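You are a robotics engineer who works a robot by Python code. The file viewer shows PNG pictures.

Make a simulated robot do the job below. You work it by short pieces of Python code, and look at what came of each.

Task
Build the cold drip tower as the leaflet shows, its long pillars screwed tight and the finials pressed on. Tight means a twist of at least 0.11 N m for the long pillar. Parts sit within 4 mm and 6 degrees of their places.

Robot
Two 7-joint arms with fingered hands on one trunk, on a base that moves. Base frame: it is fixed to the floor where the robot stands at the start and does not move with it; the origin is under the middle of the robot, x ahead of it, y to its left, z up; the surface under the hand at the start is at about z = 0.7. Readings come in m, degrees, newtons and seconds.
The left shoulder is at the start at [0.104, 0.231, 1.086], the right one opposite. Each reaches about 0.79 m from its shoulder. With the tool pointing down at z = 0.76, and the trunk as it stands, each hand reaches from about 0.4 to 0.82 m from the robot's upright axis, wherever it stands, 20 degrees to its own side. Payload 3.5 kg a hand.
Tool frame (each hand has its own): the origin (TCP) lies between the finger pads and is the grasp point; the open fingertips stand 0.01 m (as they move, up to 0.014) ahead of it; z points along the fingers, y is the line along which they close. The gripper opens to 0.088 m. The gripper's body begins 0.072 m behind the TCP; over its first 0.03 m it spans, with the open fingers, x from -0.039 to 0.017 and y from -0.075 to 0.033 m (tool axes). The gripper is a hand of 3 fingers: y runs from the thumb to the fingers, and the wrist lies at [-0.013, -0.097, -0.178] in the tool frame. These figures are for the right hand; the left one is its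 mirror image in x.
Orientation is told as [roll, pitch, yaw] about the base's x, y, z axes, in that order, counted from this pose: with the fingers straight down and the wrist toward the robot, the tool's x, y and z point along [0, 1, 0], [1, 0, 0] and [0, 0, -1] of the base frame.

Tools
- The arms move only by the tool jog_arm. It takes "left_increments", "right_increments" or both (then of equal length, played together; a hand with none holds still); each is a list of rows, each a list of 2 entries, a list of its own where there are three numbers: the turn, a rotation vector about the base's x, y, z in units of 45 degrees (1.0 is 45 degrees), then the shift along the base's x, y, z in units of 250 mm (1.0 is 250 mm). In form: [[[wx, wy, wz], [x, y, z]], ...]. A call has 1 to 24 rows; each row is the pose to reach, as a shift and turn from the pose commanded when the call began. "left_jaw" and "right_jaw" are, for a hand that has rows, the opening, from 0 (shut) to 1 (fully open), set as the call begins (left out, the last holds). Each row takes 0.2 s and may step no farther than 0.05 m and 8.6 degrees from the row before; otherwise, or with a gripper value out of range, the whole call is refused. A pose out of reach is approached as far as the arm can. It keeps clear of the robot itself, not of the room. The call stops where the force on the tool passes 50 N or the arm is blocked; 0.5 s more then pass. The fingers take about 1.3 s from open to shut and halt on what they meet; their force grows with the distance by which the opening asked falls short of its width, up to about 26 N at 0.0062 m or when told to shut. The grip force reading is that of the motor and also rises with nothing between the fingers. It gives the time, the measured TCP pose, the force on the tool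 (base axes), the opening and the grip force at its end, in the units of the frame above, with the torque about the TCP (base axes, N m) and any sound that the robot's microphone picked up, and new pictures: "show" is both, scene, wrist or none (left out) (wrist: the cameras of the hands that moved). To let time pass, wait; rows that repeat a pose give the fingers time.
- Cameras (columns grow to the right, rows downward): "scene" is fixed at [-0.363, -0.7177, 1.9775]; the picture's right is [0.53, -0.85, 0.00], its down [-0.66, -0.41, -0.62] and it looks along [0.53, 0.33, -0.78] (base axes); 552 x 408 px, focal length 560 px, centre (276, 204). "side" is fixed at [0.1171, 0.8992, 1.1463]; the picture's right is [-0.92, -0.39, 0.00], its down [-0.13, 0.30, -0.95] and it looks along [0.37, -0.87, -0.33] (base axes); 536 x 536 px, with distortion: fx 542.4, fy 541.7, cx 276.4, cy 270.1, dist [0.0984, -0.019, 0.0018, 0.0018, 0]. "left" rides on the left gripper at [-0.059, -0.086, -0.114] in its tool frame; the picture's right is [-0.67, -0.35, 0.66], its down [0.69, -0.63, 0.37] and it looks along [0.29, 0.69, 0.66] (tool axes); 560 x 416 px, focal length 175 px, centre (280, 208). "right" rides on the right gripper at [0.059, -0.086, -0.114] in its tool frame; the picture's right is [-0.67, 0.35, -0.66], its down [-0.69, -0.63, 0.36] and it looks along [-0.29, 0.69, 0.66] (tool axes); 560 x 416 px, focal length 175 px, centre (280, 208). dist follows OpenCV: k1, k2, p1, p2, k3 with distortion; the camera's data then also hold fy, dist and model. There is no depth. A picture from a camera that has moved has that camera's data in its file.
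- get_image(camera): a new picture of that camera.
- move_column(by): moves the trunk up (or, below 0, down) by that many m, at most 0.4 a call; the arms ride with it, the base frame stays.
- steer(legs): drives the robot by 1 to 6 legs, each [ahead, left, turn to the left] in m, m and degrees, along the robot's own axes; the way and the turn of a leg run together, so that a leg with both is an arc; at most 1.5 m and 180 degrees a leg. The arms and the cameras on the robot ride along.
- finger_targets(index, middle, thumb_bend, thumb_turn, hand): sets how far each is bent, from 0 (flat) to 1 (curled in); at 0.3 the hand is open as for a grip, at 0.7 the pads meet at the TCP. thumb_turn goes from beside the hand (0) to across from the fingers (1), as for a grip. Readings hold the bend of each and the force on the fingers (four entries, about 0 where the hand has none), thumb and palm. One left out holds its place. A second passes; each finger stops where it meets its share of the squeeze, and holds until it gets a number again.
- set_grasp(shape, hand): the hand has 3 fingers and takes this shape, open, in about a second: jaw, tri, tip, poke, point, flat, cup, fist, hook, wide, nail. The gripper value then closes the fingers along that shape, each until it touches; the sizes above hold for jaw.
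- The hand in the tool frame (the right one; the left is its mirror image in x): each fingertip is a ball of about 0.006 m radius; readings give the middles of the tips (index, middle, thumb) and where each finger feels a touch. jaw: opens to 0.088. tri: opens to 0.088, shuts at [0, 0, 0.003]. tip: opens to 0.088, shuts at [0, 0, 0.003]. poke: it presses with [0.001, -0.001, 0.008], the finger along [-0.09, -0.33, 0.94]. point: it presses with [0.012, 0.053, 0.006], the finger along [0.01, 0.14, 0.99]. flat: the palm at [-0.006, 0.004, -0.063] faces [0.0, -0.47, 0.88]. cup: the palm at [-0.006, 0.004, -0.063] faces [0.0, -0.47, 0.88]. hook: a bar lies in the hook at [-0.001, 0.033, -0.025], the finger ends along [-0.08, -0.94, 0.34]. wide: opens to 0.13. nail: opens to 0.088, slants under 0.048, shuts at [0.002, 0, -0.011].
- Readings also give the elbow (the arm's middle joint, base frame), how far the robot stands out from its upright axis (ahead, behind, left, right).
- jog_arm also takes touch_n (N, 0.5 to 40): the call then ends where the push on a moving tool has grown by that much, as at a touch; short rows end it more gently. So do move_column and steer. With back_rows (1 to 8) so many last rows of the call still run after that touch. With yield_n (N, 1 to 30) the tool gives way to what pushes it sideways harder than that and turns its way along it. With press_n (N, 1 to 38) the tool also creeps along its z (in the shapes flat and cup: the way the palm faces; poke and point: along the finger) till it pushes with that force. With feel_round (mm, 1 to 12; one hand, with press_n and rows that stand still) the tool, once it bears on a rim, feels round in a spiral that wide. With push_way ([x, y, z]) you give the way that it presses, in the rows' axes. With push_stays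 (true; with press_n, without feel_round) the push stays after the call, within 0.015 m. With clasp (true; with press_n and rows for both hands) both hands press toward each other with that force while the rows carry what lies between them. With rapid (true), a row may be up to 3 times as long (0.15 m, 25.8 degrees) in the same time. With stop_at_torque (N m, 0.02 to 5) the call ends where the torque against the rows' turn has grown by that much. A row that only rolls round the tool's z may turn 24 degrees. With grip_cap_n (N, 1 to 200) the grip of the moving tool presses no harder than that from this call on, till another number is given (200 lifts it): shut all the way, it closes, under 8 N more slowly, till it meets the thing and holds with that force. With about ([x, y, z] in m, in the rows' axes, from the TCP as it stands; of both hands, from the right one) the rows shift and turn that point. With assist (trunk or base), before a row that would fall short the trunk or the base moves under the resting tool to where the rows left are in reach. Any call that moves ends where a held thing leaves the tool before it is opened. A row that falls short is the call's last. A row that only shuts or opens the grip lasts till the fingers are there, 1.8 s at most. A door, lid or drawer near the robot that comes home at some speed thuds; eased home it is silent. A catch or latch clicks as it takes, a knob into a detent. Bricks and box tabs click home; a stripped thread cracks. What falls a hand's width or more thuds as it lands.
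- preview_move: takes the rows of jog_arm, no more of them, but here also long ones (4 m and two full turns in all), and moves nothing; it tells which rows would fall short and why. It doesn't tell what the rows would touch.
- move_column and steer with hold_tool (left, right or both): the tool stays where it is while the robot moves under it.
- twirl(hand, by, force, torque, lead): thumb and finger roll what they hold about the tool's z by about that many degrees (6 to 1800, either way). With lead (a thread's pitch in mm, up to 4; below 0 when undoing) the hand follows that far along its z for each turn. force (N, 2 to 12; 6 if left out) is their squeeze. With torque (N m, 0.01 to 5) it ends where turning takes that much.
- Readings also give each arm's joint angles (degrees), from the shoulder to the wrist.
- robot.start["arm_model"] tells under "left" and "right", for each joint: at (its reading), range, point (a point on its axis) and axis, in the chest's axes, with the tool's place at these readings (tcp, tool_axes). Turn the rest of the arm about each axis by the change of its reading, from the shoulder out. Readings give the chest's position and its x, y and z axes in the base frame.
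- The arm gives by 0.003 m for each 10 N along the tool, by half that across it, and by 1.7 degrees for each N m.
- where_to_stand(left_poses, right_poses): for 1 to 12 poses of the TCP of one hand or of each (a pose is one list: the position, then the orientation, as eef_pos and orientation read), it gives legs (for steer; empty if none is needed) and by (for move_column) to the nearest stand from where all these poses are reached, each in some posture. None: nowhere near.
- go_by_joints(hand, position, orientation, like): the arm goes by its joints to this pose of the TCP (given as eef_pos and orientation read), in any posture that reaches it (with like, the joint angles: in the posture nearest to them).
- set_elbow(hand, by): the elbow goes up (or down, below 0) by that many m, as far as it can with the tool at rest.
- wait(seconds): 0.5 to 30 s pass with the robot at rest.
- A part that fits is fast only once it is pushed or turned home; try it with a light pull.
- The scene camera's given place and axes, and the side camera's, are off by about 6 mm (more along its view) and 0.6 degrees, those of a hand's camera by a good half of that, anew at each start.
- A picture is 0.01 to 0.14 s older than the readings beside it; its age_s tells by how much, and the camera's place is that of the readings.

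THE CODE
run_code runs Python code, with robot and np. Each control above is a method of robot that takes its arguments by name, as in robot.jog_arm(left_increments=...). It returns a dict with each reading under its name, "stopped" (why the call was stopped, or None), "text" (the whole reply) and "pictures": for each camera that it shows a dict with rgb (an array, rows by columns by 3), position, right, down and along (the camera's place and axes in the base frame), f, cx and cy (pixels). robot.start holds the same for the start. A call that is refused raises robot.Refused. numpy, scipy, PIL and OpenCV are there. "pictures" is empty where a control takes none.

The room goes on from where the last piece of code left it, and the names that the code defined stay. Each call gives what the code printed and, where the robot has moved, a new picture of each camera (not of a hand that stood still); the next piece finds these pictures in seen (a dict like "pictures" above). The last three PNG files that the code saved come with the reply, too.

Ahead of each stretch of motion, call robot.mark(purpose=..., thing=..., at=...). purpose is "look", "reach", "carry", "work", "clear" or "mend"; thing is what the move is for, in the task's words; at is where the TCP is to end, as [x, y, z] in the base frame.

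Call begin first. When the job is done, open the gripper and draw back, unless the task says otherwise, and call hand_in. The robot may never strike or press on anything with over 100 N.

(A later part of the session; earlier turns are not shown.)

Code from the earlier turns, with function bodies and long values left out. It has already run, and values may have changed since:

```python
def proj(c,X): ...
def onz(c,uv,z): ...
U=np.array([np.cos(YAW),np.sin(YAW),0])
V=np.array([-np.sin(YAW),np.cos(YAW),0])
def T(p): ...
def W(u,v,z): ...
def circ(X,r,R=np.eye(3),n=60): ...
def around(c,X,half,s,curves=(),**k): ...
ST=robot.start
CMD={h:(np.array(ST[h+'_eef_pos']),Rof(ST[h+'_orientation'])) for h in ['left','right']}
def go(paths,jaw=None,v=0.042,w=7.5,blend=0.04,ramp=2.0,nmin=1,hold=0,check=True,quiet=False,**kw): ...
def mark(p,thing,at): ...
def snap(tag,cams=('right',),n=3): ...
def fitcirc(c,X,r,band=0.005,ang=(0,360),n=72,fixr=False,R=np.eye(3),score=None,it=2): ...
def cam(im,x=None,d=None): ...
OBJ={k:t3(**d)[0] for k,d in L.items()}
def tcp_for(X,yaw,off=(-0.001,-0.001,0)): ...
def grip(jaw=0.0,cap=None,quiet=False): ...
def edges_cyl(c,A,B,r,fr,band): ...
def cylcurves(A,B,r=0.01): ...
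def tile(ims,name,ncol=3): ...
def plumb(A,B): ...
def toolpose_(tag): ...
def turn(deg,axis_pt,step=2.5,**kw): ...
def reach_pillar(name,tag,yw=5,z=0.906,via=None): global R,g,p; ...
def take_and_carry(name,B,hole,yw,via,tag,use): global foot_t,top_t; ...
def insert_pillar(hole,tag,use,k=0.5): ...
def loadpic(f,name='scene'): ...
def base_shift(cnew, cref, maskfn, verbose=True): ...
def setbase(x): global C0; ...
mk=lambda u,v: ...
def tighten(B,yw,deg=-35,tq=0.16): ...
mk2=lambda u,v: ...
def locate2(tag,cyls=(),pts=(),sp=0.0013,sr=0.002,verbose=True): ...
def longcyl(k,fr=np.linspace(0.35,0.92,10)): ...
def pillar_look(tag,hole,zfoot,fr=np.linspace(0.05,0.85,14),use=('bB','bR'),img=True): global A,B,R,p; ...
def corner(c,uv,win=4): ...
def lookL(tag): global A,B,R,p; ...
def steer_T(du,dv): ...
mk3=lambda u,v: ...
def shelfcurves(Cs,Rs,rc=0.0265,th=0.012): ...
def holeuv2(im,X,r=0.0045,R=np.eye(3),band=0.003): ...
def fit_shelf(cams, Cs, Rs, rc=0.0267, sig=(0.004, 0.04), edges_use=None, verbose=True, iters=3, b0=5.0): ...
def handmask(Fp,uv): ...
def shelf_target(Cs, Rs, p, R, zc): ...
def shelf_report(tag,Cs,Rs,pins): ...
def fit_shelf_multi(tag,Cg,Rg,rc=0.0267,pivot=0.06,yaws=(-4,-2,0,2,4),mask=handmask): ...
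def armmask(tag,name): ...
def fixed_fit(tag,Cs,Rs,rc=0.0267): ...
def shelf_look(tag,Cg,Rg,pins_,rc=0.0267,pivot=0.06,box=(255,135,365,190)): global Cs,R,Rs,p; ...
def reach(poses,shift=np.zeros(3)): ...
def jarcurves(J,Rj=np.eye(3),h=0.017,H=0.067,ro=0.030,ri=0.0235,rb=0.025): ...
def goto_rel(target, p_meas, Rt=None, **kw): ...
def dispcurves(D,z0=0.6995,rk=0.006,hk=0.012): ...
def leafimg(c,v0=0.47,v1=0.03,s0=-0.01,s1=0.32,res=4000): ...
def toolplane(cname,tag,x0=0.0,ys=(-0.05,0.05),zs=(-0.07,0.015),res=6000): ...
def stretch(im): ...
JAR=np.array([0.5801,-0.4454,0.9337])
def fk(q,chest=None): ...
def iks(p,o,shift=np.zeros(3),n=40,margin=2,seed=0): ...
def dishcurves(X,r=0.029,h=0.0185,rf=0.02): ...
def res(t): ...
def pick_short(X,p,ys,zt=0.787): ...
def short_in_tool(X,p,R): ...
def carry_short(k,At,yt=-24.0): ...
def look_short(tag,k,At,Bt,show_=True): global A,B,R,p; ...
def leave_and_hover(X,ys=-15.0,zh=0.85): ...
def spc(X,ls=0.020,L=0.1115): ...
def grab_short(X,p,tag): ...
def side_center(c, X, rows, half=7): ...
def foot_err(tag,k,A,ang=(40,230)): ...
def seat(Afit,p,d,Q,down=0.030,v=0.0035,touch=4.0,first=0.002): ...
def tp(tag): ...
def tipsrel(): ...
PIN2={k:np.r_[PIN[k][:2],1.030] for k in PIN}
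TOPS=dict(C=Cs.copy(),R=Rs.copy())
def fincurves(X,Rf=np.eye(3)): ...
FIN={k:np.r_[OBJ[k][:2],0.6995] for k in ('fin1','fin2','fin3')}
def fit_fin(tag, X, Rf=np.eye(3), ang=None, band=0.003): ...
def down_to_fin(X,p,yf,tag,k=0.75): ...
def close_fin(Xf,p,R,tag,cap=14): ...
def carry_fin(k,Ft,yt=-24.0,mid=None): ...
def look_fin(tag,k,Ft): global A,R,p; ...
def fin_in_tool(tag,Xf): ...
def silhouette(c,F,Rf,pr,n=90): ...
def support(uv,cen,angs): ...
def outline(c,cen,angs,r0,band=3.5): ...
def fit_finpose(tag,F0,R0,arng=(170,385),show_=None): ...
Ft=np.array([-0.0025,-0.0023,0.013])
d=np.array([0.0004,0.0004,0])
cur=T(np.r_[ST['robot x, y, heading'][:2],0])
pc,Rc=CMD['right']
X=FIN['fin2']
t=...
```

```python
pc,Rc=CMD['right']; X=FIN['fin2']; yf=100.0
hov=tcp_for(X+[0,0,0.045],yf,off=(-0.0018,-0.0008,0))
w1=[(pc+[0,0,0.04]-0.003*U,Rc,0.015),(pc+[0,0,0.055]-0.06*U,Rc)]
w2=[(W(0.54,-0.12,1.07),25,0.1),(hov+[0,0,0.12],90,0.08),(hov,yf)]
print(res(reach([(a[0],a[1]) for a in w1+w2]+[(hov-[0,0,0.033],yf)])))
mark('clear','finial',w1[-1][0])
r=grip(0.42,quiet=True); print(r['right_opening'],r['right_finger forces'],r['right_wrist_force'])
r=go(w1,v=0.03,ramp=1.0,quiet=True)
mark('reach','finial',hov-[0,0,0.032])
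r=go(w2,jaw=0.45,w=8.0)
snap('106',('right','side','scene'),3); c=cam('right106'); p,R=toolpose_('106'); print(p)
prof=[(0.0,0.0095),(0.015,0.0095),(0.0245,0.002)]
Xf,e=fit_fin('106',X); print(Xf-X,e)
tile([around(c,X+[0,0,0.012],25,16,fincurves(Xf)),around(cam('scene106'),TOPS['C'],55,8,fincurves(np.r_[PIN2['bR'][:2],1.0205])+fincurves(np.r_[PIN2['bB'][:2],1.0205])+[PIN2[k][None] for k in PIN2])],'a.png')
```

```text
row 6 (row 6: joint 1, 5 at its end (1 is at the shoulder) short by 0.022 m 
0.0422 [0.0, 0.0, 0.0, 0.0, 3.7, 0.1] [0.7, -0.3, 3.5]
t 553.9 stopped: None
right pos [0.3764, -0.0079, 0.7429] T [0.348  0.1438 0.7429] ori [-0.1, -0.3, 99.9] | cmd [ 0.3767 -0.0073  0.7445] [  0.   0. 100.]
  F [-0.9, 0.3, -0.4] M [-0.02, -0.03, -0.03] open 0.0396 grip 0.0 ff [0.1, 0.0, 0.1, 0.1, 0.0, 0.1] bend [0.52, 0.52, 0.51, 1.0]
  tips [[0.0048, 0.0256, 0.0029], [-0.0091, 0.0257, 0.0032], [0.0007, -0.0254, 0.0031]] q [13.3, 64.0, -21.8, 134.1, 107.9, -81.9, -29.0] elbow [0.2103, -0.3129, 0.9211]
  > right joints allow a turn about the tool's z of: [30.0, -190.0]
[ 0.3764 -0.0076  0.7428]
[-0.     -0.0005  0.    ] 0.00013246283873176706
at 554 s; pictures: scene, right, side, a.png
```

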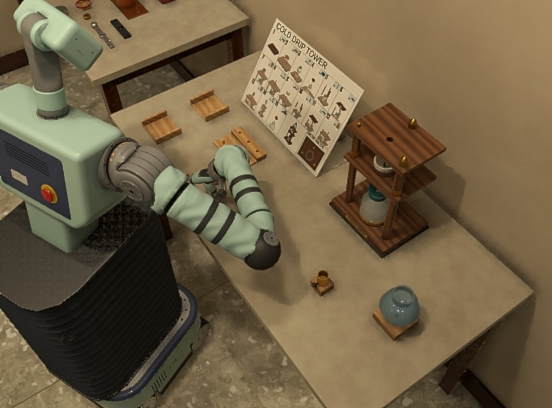

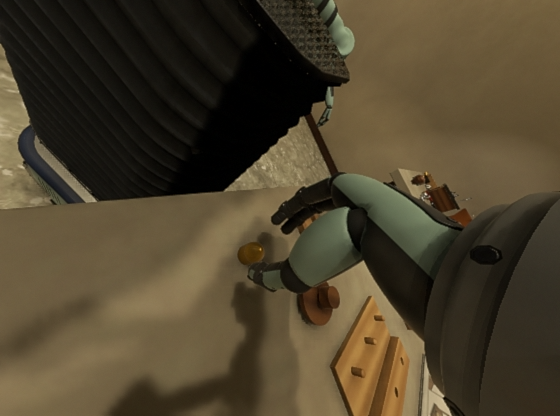

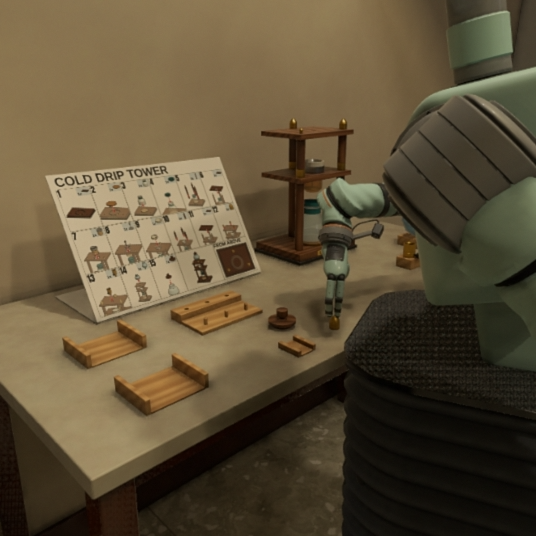

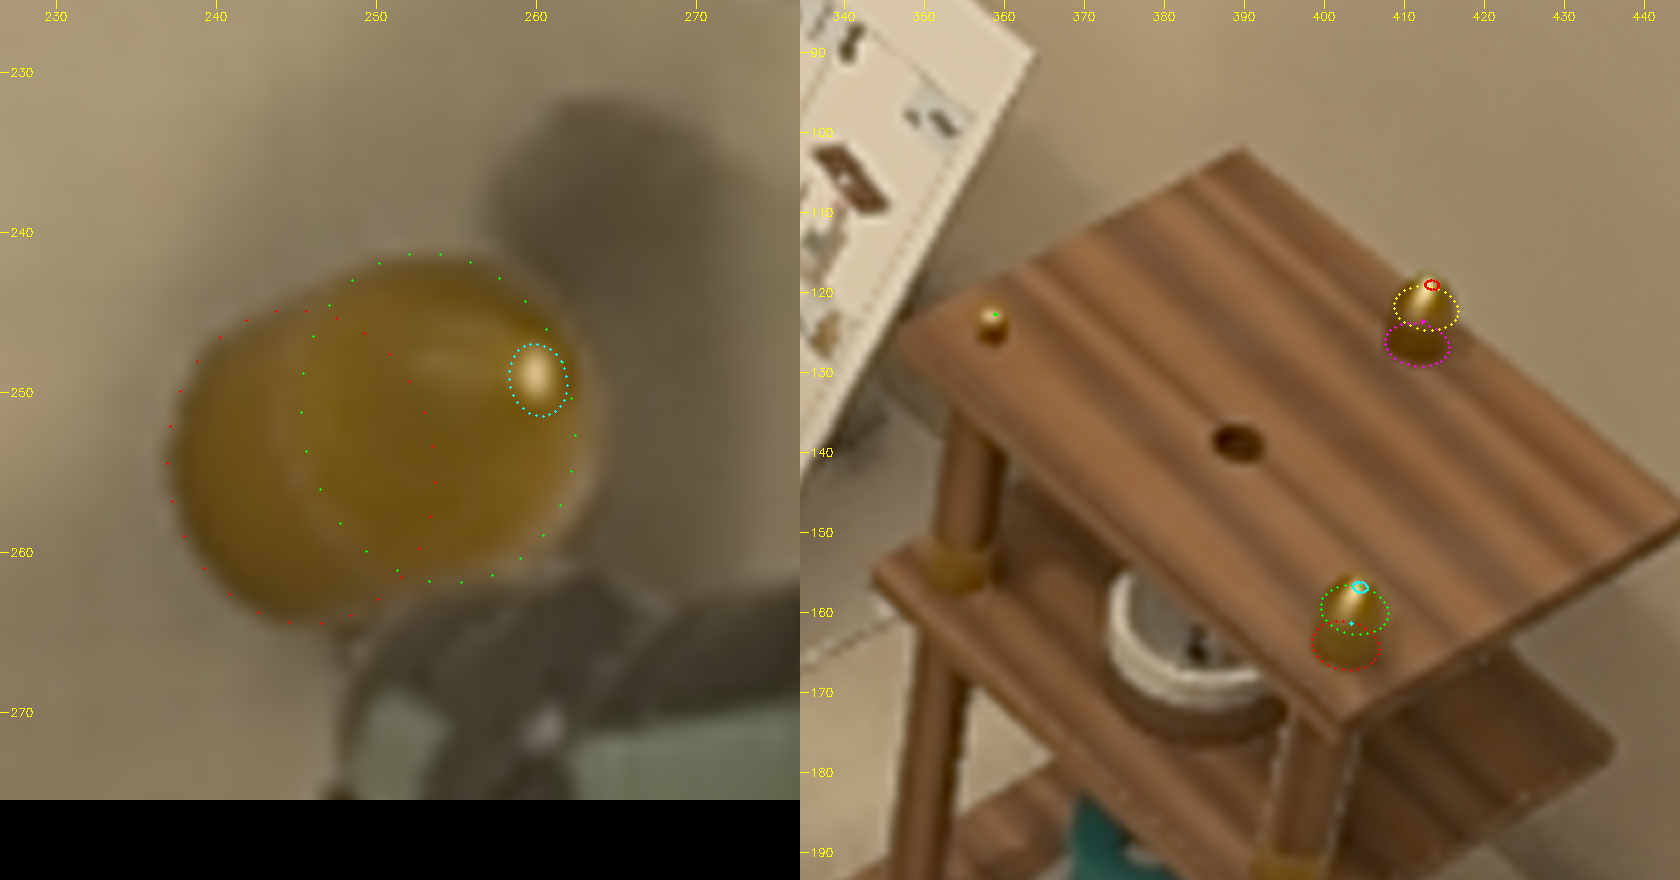

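```python
p,R,Xf=down_to_fin(Xf,p,yf,'107',k=0.5)
p,R=close_fin(Xf,p,R,'108')
Ft=fin_in_tool('108',Xf)
pc,Rc=CMD['right']
for yt in (-10,10,30):
    print(yt,res(reach([(pc+[0,0,0.13],100),(W(0.50,0.0,1.07),50),(np.r_[PIN2['bL'][:2],1.088],yt),(np.r_[PIN2['bL'][:2],1.03],yt)])))
```

```text
target [ 0.3767 -0.0077  0.713 ] d [ 0.0001 -0.0002 -0.0307]
[0.3766, -0.009, 0.7103] [0.5, 1.4, -0.2] None
finial [ 0.3781 -0.0076  0.6995] 0.07 in tool [-1.9  0.4 11.5]
0.0129 [7.2, 4.0, 0.1, 0.0, 9.9, 0.0] [[0.0048, 0.009, 0.0034], [-0.0086, 0.0119, 0.004], [0.0004, -0.014, 0.0026]] [[0.0041, 0.0054, 0.0037], [-0.0076, 0.0072, 0.0033], [-0.0006, -0.01, 0.0017]] [-0.1, 0.1, 0.0]
[ 0.3807 -0.0087  0.6995] 0.14 [-3.4 -1.1 12.8]
-10 ok
10 ok
30 ok
at 557 s; pictures: scene, right, side, a.png, b.png
```

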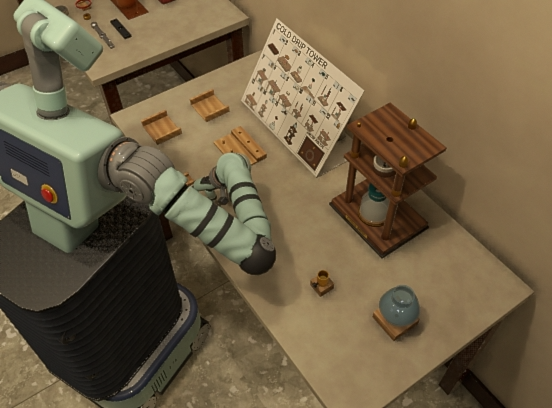

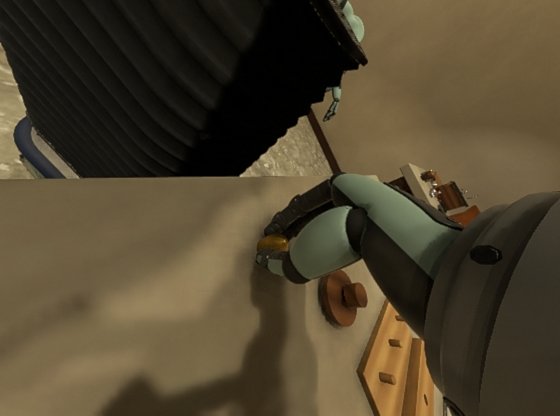

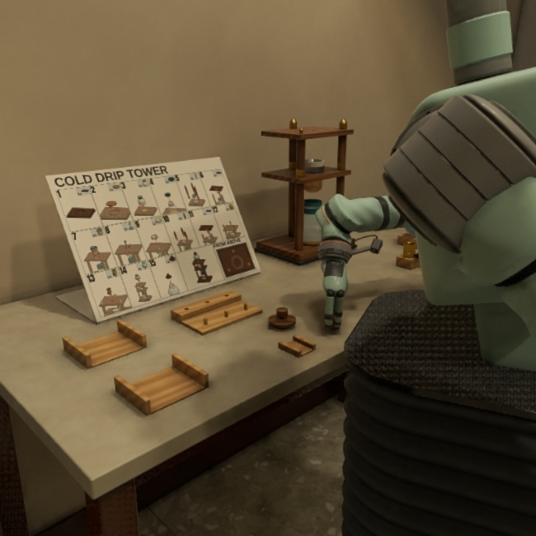

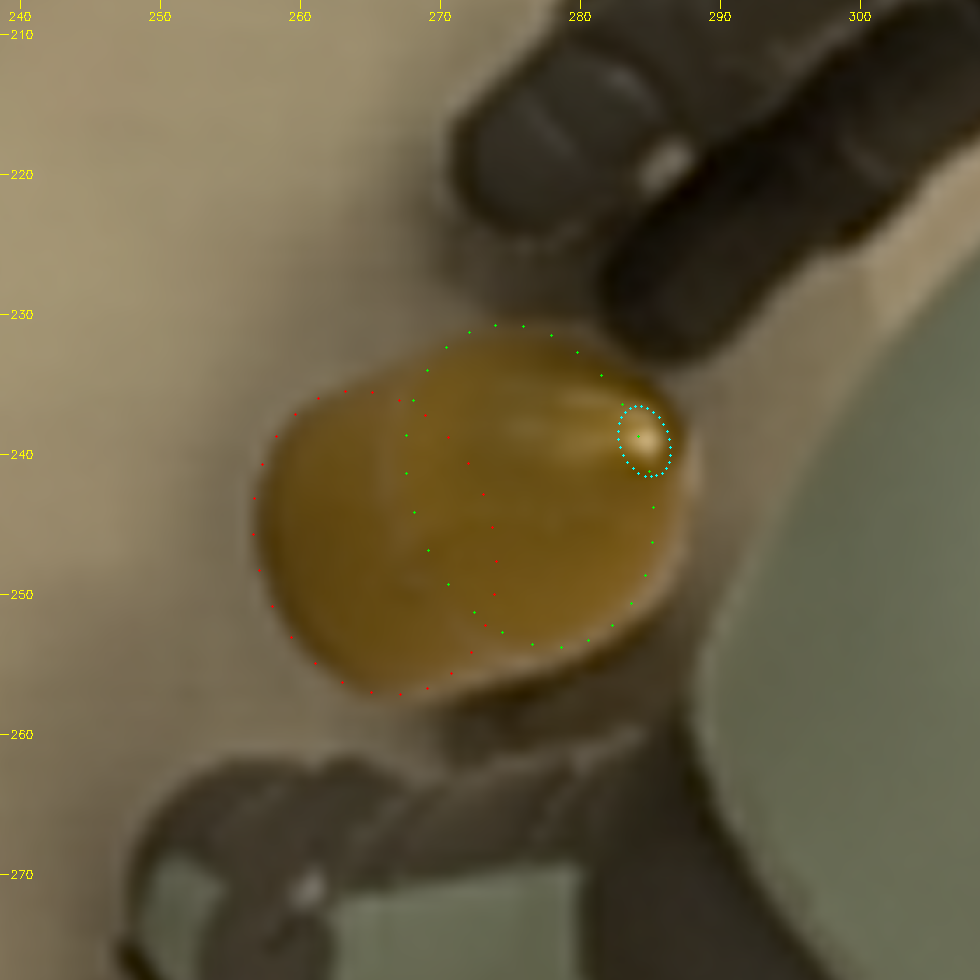

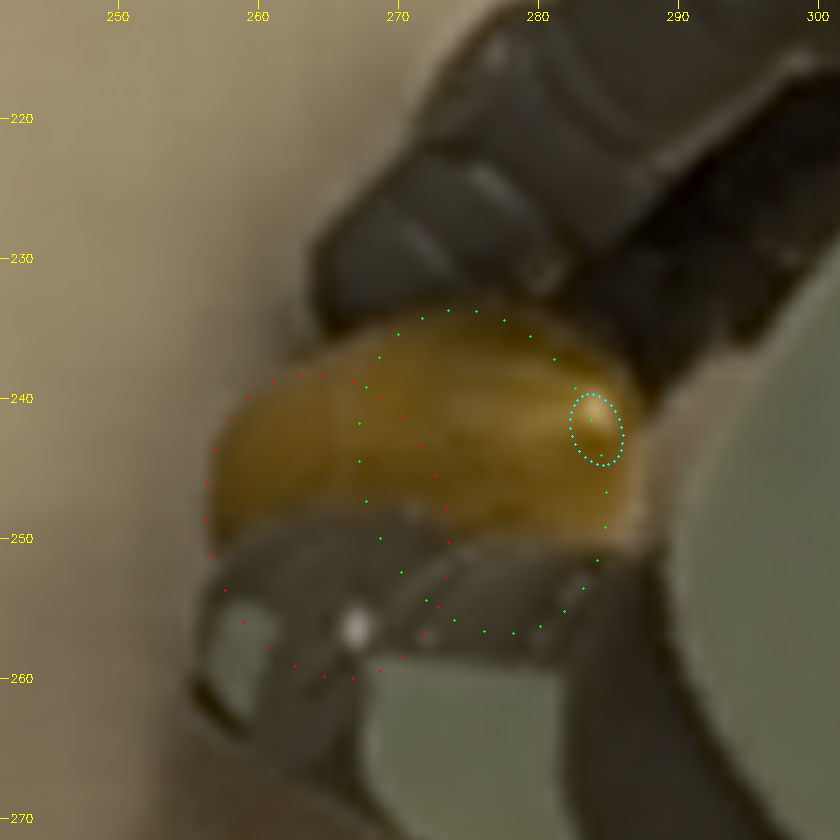

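```python
Ft=np.array([-0.0030,-0.0014,0.0128])
pc,Rc=CMD['right']
r=carry_fin('bL',Ft,yt=-15.0,mid=[(pc+[0.005,-0.005,0.13],95,0.09),(W(0.52,0.0,1.08),35,0.09)]); look_fin('109','bL',Ft)
```

```text
hover [ 0.5846 -0.3582  1.0513]
t 562.8 stopped: None
right pos [0.5878, -0.3609, 1.0483] T [ 0.6832 -0.0948  1.0483] ori [0.1, -0.3, -15.2] | cmd [ 0.5846 -0.3582  1.0513] [  0.   0. -15.]
  F [-0.1, 0.7, -0.8] M [0.01, -0.01, 0.0] open 0.0103 grip 9.4 ff [3.9, 6.5, 0.0, 0.1, 7.9, 0.0] bend [0.7, 0.65, 0.63, 1.0]
  tips [[0.0049, 0.0071, 0.0031], [-0.009, 0.0105, 0.0038], [-0.0007, -0.0131, 0.0016]] q [-20.3, 108.6, 44.5, 84.3, 117.5, -77.5, 41.0] elbow [0.2065, -0.3321, 1.1626]
  > right_touch: [[0.0027, 0.0057, 0.0028], [-0.0089, 0.0081, 0.003], [-0.0014, -0.009, 0.0024]]
  > right joints allow a turn about the tool's z of: [110.0, -40.0]
tool [ 0.5875 -0.36    1.0483] [  0.21  -0.23 -15.13] foot-pin [ 3.  -1.8  5.5] reading-cmd [ 2.9 -1.9 -3. ]
at 563 s; pictures: scene, right, side, a.png
```

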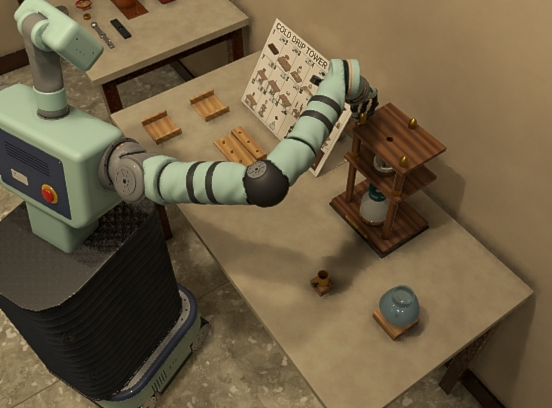

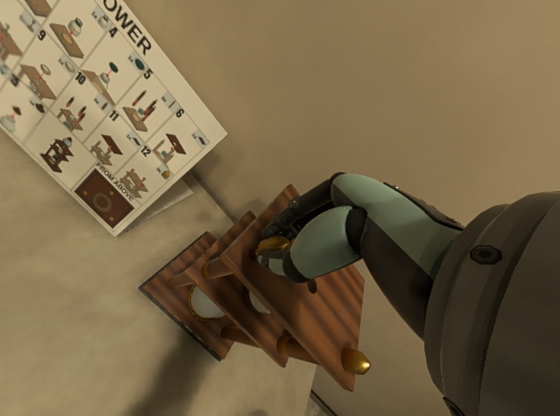

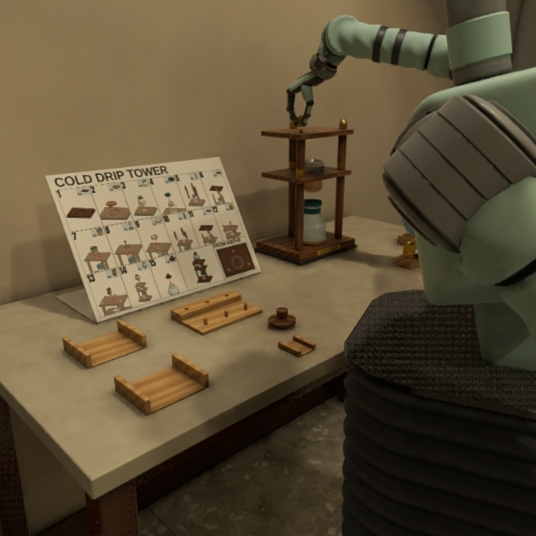

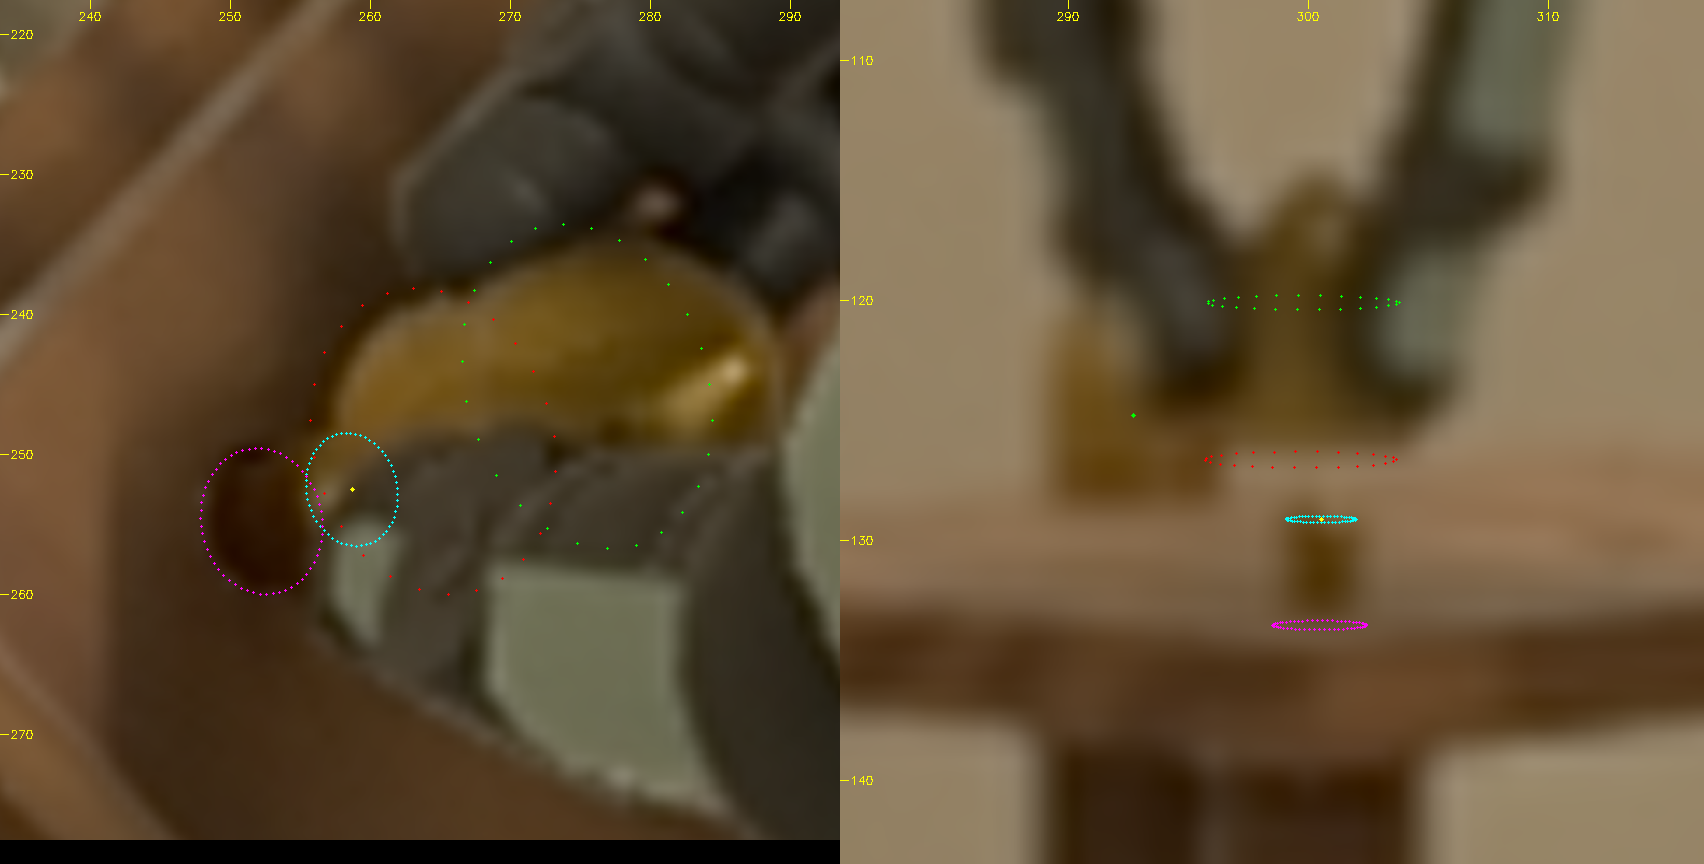

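```python
Ft=np.array([-0.0043,-0.0012,0.0125])
pc,Rc=CMD['right']
r=go([(pc+np.array([-0.0002,0.0019,-0.002]),Rc)],v=0.0015)
look_fin('110','bL',Ft)
```

```text
t 563.7 stopped: None
right pos [0.5853, -0.357, 1.0482] T [ 0.6794 -0.0922  1.0482] ori [0.0, -0.3, -15.2] | cmd [ 0.5844 -0.3563  1.0493] [  0.   0. -15.]
  F [0.4, 0.4, 0.5] M [-0.02, -0.02, -0.04] open 0.0104 grip 9.6 ff [4.1, 6.6, 0.0, 0.0, 8.0, 0.0] bend [0.7, 0.65, 0.63, 1.0]
  tips [[0.0049, 0.0071, 0.0031], [-0.0096, 0.011, 0.0023], [-0.0007, -0.0131, 0.0016]] q [-20.0, 108.0, 44.9, 85.5, 116.8, -78.0, 42.0] elbow [0.2055, -0.3329, 1.1639]
  > right_touch: [[0.0014, 0.0055, 0.0035], [-0.0089, 0.0083, 0.0027], [-0.0023, -0.0085, 0.0012]]
  > right joints allow a turn about the tool's z of: [110.0, -40.0]
tool [ 0.5854 -0.3571  1.0481] [  0.15  -0.26 -15.13] foot-pin [ 0.7 -0.2  5.6] reading-cmd [ 1.  -0.9 -1.2]
at 564 s; pictures: scene, right, side, a.png
```

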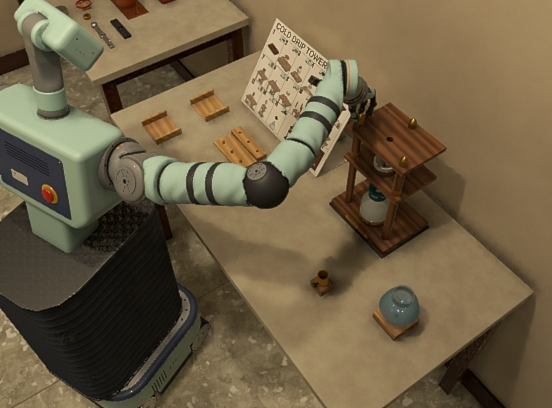

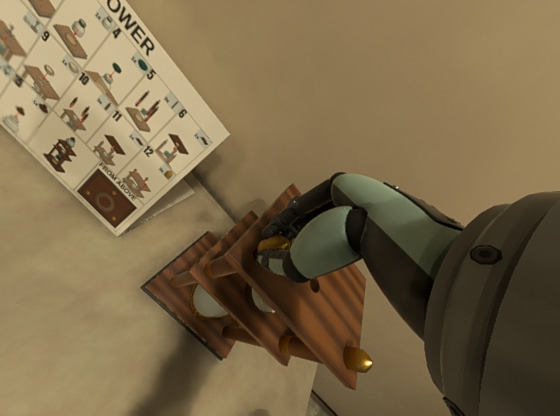

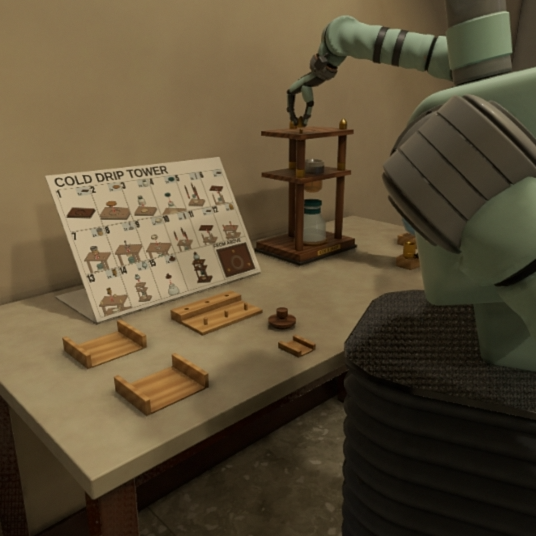

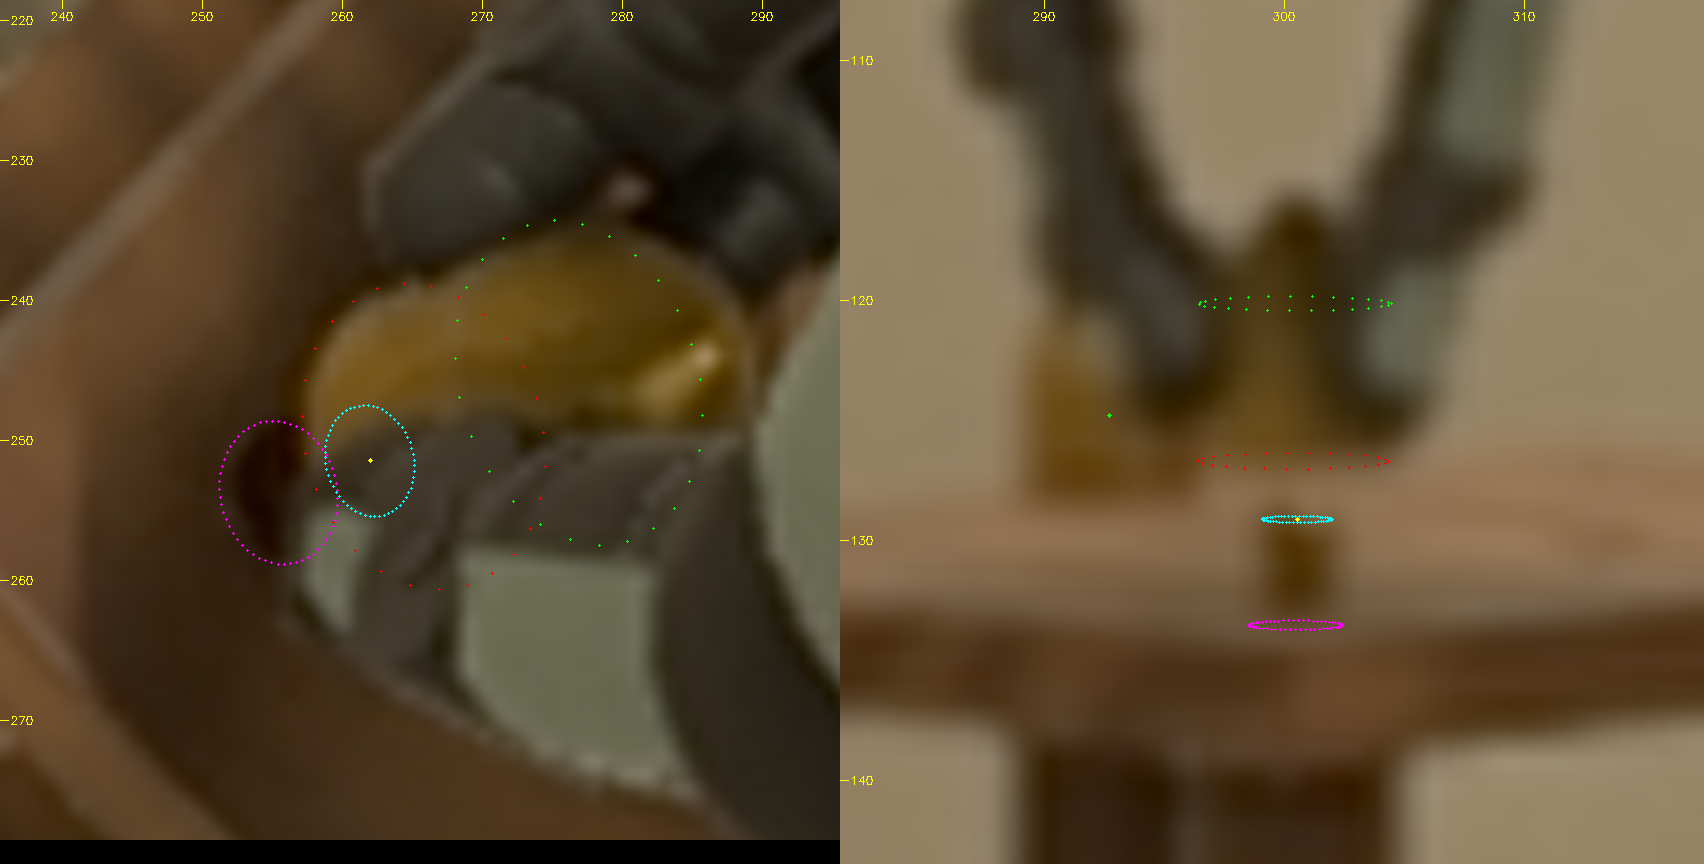

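```python
pc,Rc=CMD['right']; d=np.array([0.0002,-0.0004,0])
mark('work','finial',pc+d-[0,0,0.016])
r=go([(pc+d-[0,0,0.0005],Rc,0.0005),(pc+d-[0,0,0.021],Rc)],v=0.0025,touch_n=7)
look_fin('111','bL',Ft)
```

```text
t 566.4 stopped: stopped in row 11 (right hand): the force on the tool changed by as much as was asked; the commanded pose now lies on the row's line, as far along as the tool got
right pos [0.586, -0.3579, 1.0335] T [ 0.6804 -0.0928  1.0335] ori [0.0, -0.4, -15.2] | cmd [ 0.586  -0.3579  1.0335] [  0.   -0.4 -15.2]
  F [0.7, 0.1, 2.0] M [-0.03, -0.03, -0.02] open 0.0111 grip 14.2 ff [7.4, 10.1, 0.0, 0.0, 12.3, 0.0] bend [0.7, 0.66, 0.63, 1.0]
  tips [[0.0054, 0.0067, 0.0037], [-0.0088, 0.0107, 0.0027], [0.0013, -0.0135, 0.0021]] q [-20.6, 107.3, 43.2, 86.6, 115.2, -75.1, 41.6] elbow [0.206, -0.3348, 1.1583]
  > right_touch: [[0.0018, 0.005, 0.0032], [-0.0066, 0.0083, 0.003], [-0.0016, -0.01, 0.0009]]
  > right joints allow a turn about the tool's z of: [110.0, -40.0]
  > heard: snap
  > stopped in row 11 (right hand): the force on the tool changed by as much as was asked; the commanded pose now lies on the row's line, as far along as the tool got
tool [ 0.5863 -0.3577  1.0328] [  0.15  -0.31 -15.17] foot-pin [ 1.6 -0.8 -9.7] reading-cmd [ 0.3  0.2 -0.7]
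at 566 s; pictures: scene, right, side, a.png
```

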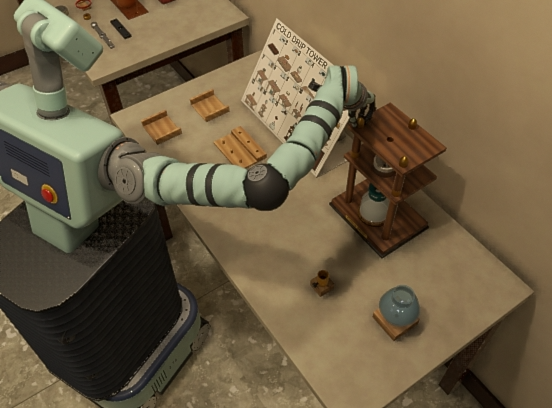

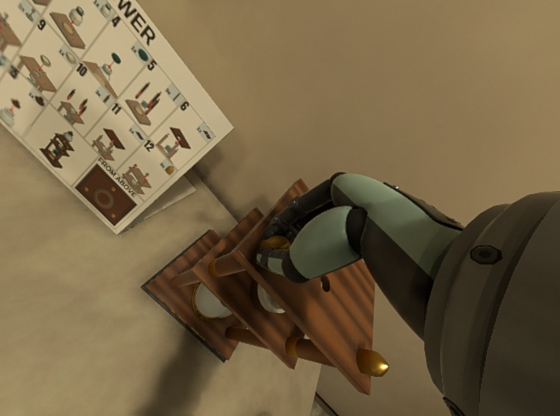

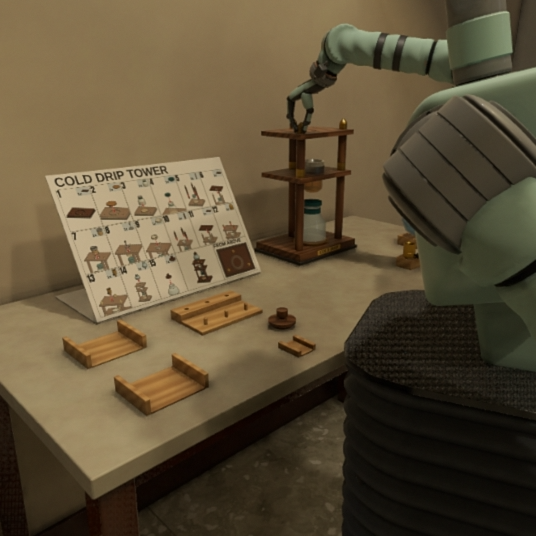

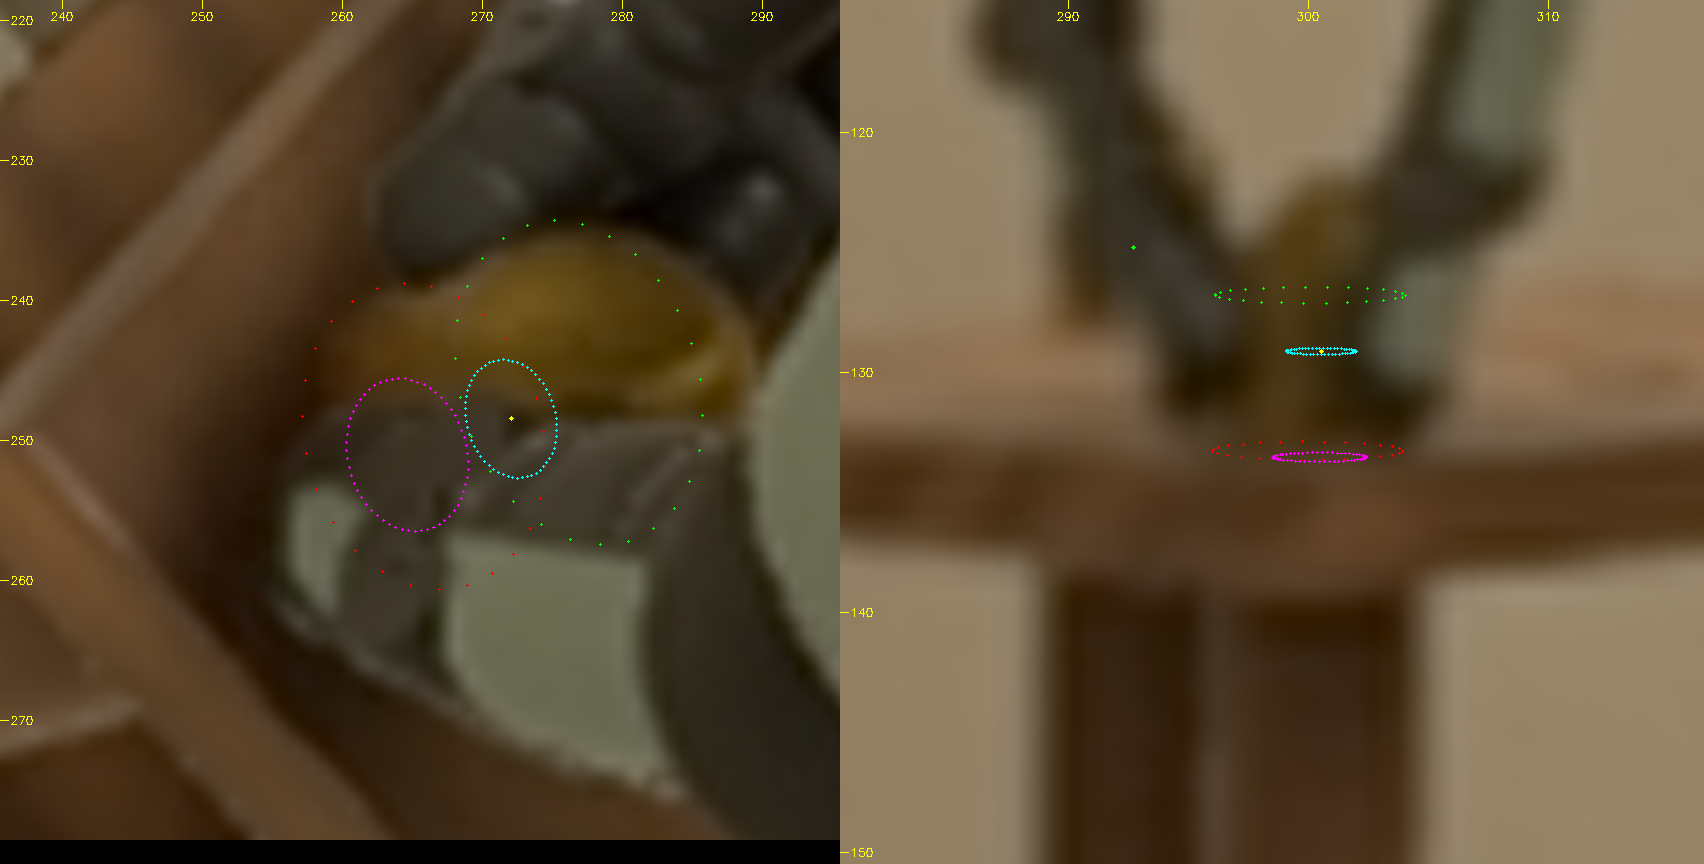

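```python
print(OBJ)
Xv=np.array(OBJ['valve_top'])
ims=[]
for t in ('right54','right55','right92','right93'):
    c=cam(t); print(t, proj(c,Xv), c['position'])
    ims.append(around(c,Xv-[0,0,0.02],40,8))
tile(ims[:2],'a.png'); tile(ims[2:],'b.png')
```

```text
{'long1': array([0.6595, 0.0637, 0.9211]), 'long2': array([0.6397, 0.0163, 0.9205]), 'long3': array([ 0.619 , -0.0291,  0.9204]), 'short1': array([0.6024, 0.0868, 0.8213]), 'short2': array([0.582 , 0.0413, 0.8216]), 'short3': array([ 0.562 , -0.0042,  0.822 ]), 'fin1': array([ 0.5407, -0.1029,  0.709 ]), 'fin2': array([ 0.3787, -0.0078,  0.7079]), 'fin3': array([ 0.3829, -0.3407,  0.7099]), 'mat': array([ 0.3289, -0.2506,  0.7051]), 'carafe_top': array([ 0.437 , -0.1058,  0.7893]), 'teal': array([0.4775, 0.1496, 0.7159]), 'woodlid_top': array([0.4748, 0.0195, 0.7302]), 'valve_top': array([ 0.3141, -0.4241,  0.7596]), 'globe_top': array([ 0.3234, -0.6275,  0.8312]), 'jar_top': array([ 0.166 , -0.4801,  0.7667]), 'white_top': array([ 0.5307, -0.7417,  0.7182]), 'disp_top': array([ 0.3157, -0.5098,  0.7483])}
right54 [[144.9157 229.5512]] [ 0.2771 -0.4194  0.8806]
right55 [[153.8822 219.4065]] [ 0.2774 -0.4179  0.8606]
right92 [[357.941  348.1786]] [ 0.3348 -0.25    0.8566]
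right93 [[398.7379 354.7876]] [ 0.3335 -0.2564  0.8232]
at 566 s; pictures: a.png, b.png
```

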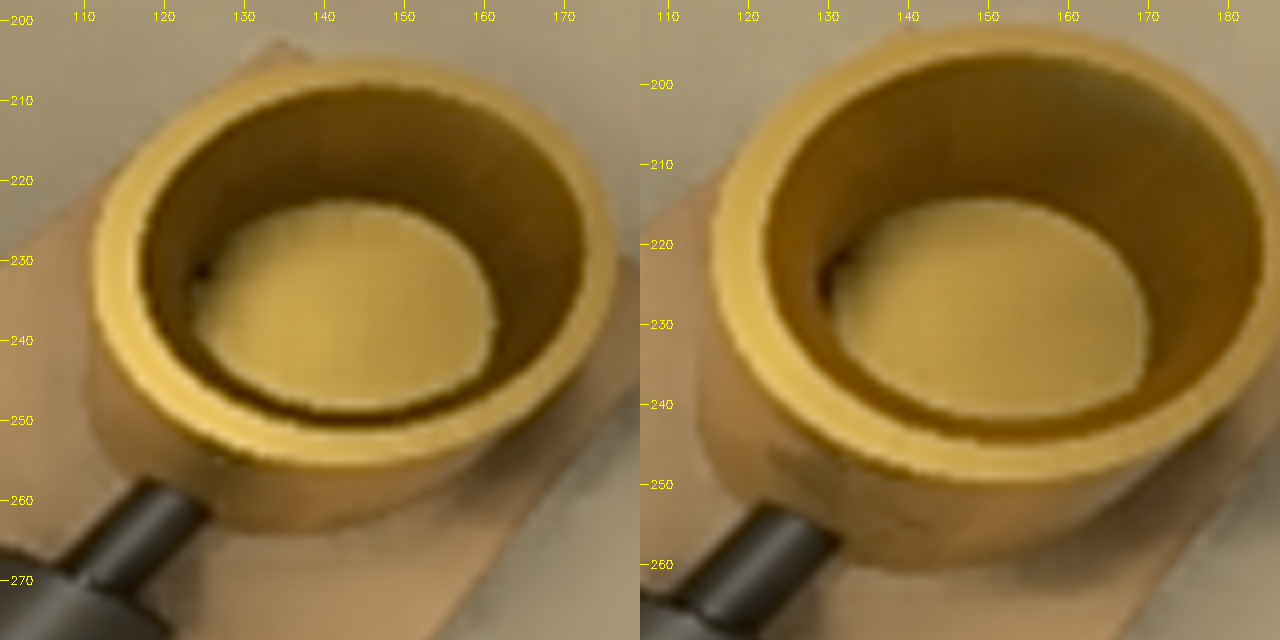

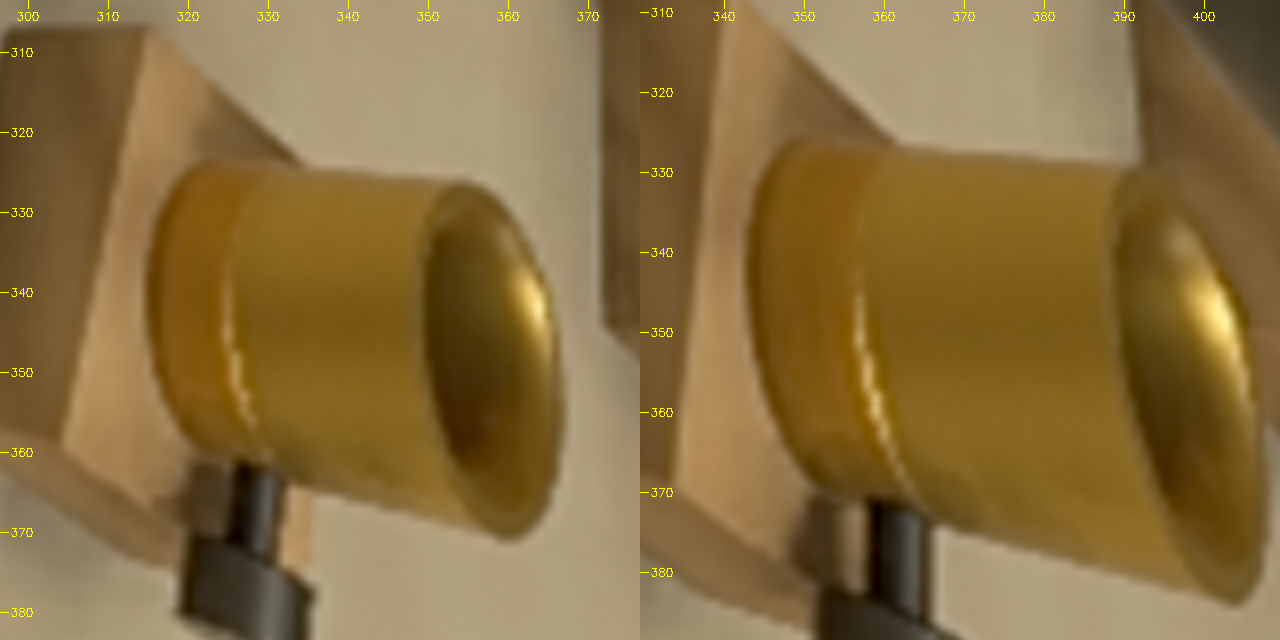

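```python
ims=[]
for t in ('right54','right55','right92','right93'):
    c=cam(t)
    X,r_,pts,med=fitcirc(c,Xv,0.014,band=0.0012,it=1)
    print(t,X.round(4),round(r_,4),med)
    ims.append(around(c,Xv-[0,0,0.02],75,5,[circ(Xv,0.014),circ(Xv-[0,0,0.038],0.014)]))
tile(ims,'a.png',2)
import glob,os
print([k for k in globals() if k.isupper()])
```

```text
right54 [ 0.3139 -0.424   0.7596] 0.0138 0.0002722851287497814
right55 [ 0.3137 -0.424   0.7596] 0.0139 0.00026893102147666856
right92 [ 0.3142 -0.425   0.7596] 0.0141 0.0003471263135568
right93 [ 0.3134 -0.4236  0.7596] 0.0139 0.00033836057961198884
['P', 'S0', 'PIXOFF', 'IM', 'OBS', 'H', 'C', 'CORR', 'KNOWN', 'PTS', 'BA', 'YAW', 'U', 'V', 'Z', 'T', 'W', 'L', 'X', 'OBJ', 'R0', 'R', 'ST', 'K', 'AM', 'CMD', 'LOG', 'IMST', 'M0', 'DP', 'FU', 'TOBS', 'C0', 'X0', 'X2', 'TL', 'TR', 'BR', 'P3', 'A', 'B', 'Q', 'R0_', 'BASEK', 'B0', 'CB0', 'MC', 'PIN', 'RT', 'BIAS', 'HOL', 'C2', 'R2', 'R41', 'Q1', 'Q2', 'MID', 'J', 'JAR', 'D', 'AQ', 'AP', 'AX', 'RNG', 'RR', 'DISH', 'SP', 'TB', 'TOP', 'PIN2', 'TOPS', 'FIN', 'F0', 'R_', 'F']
at 566 s; pictures: a.png
```

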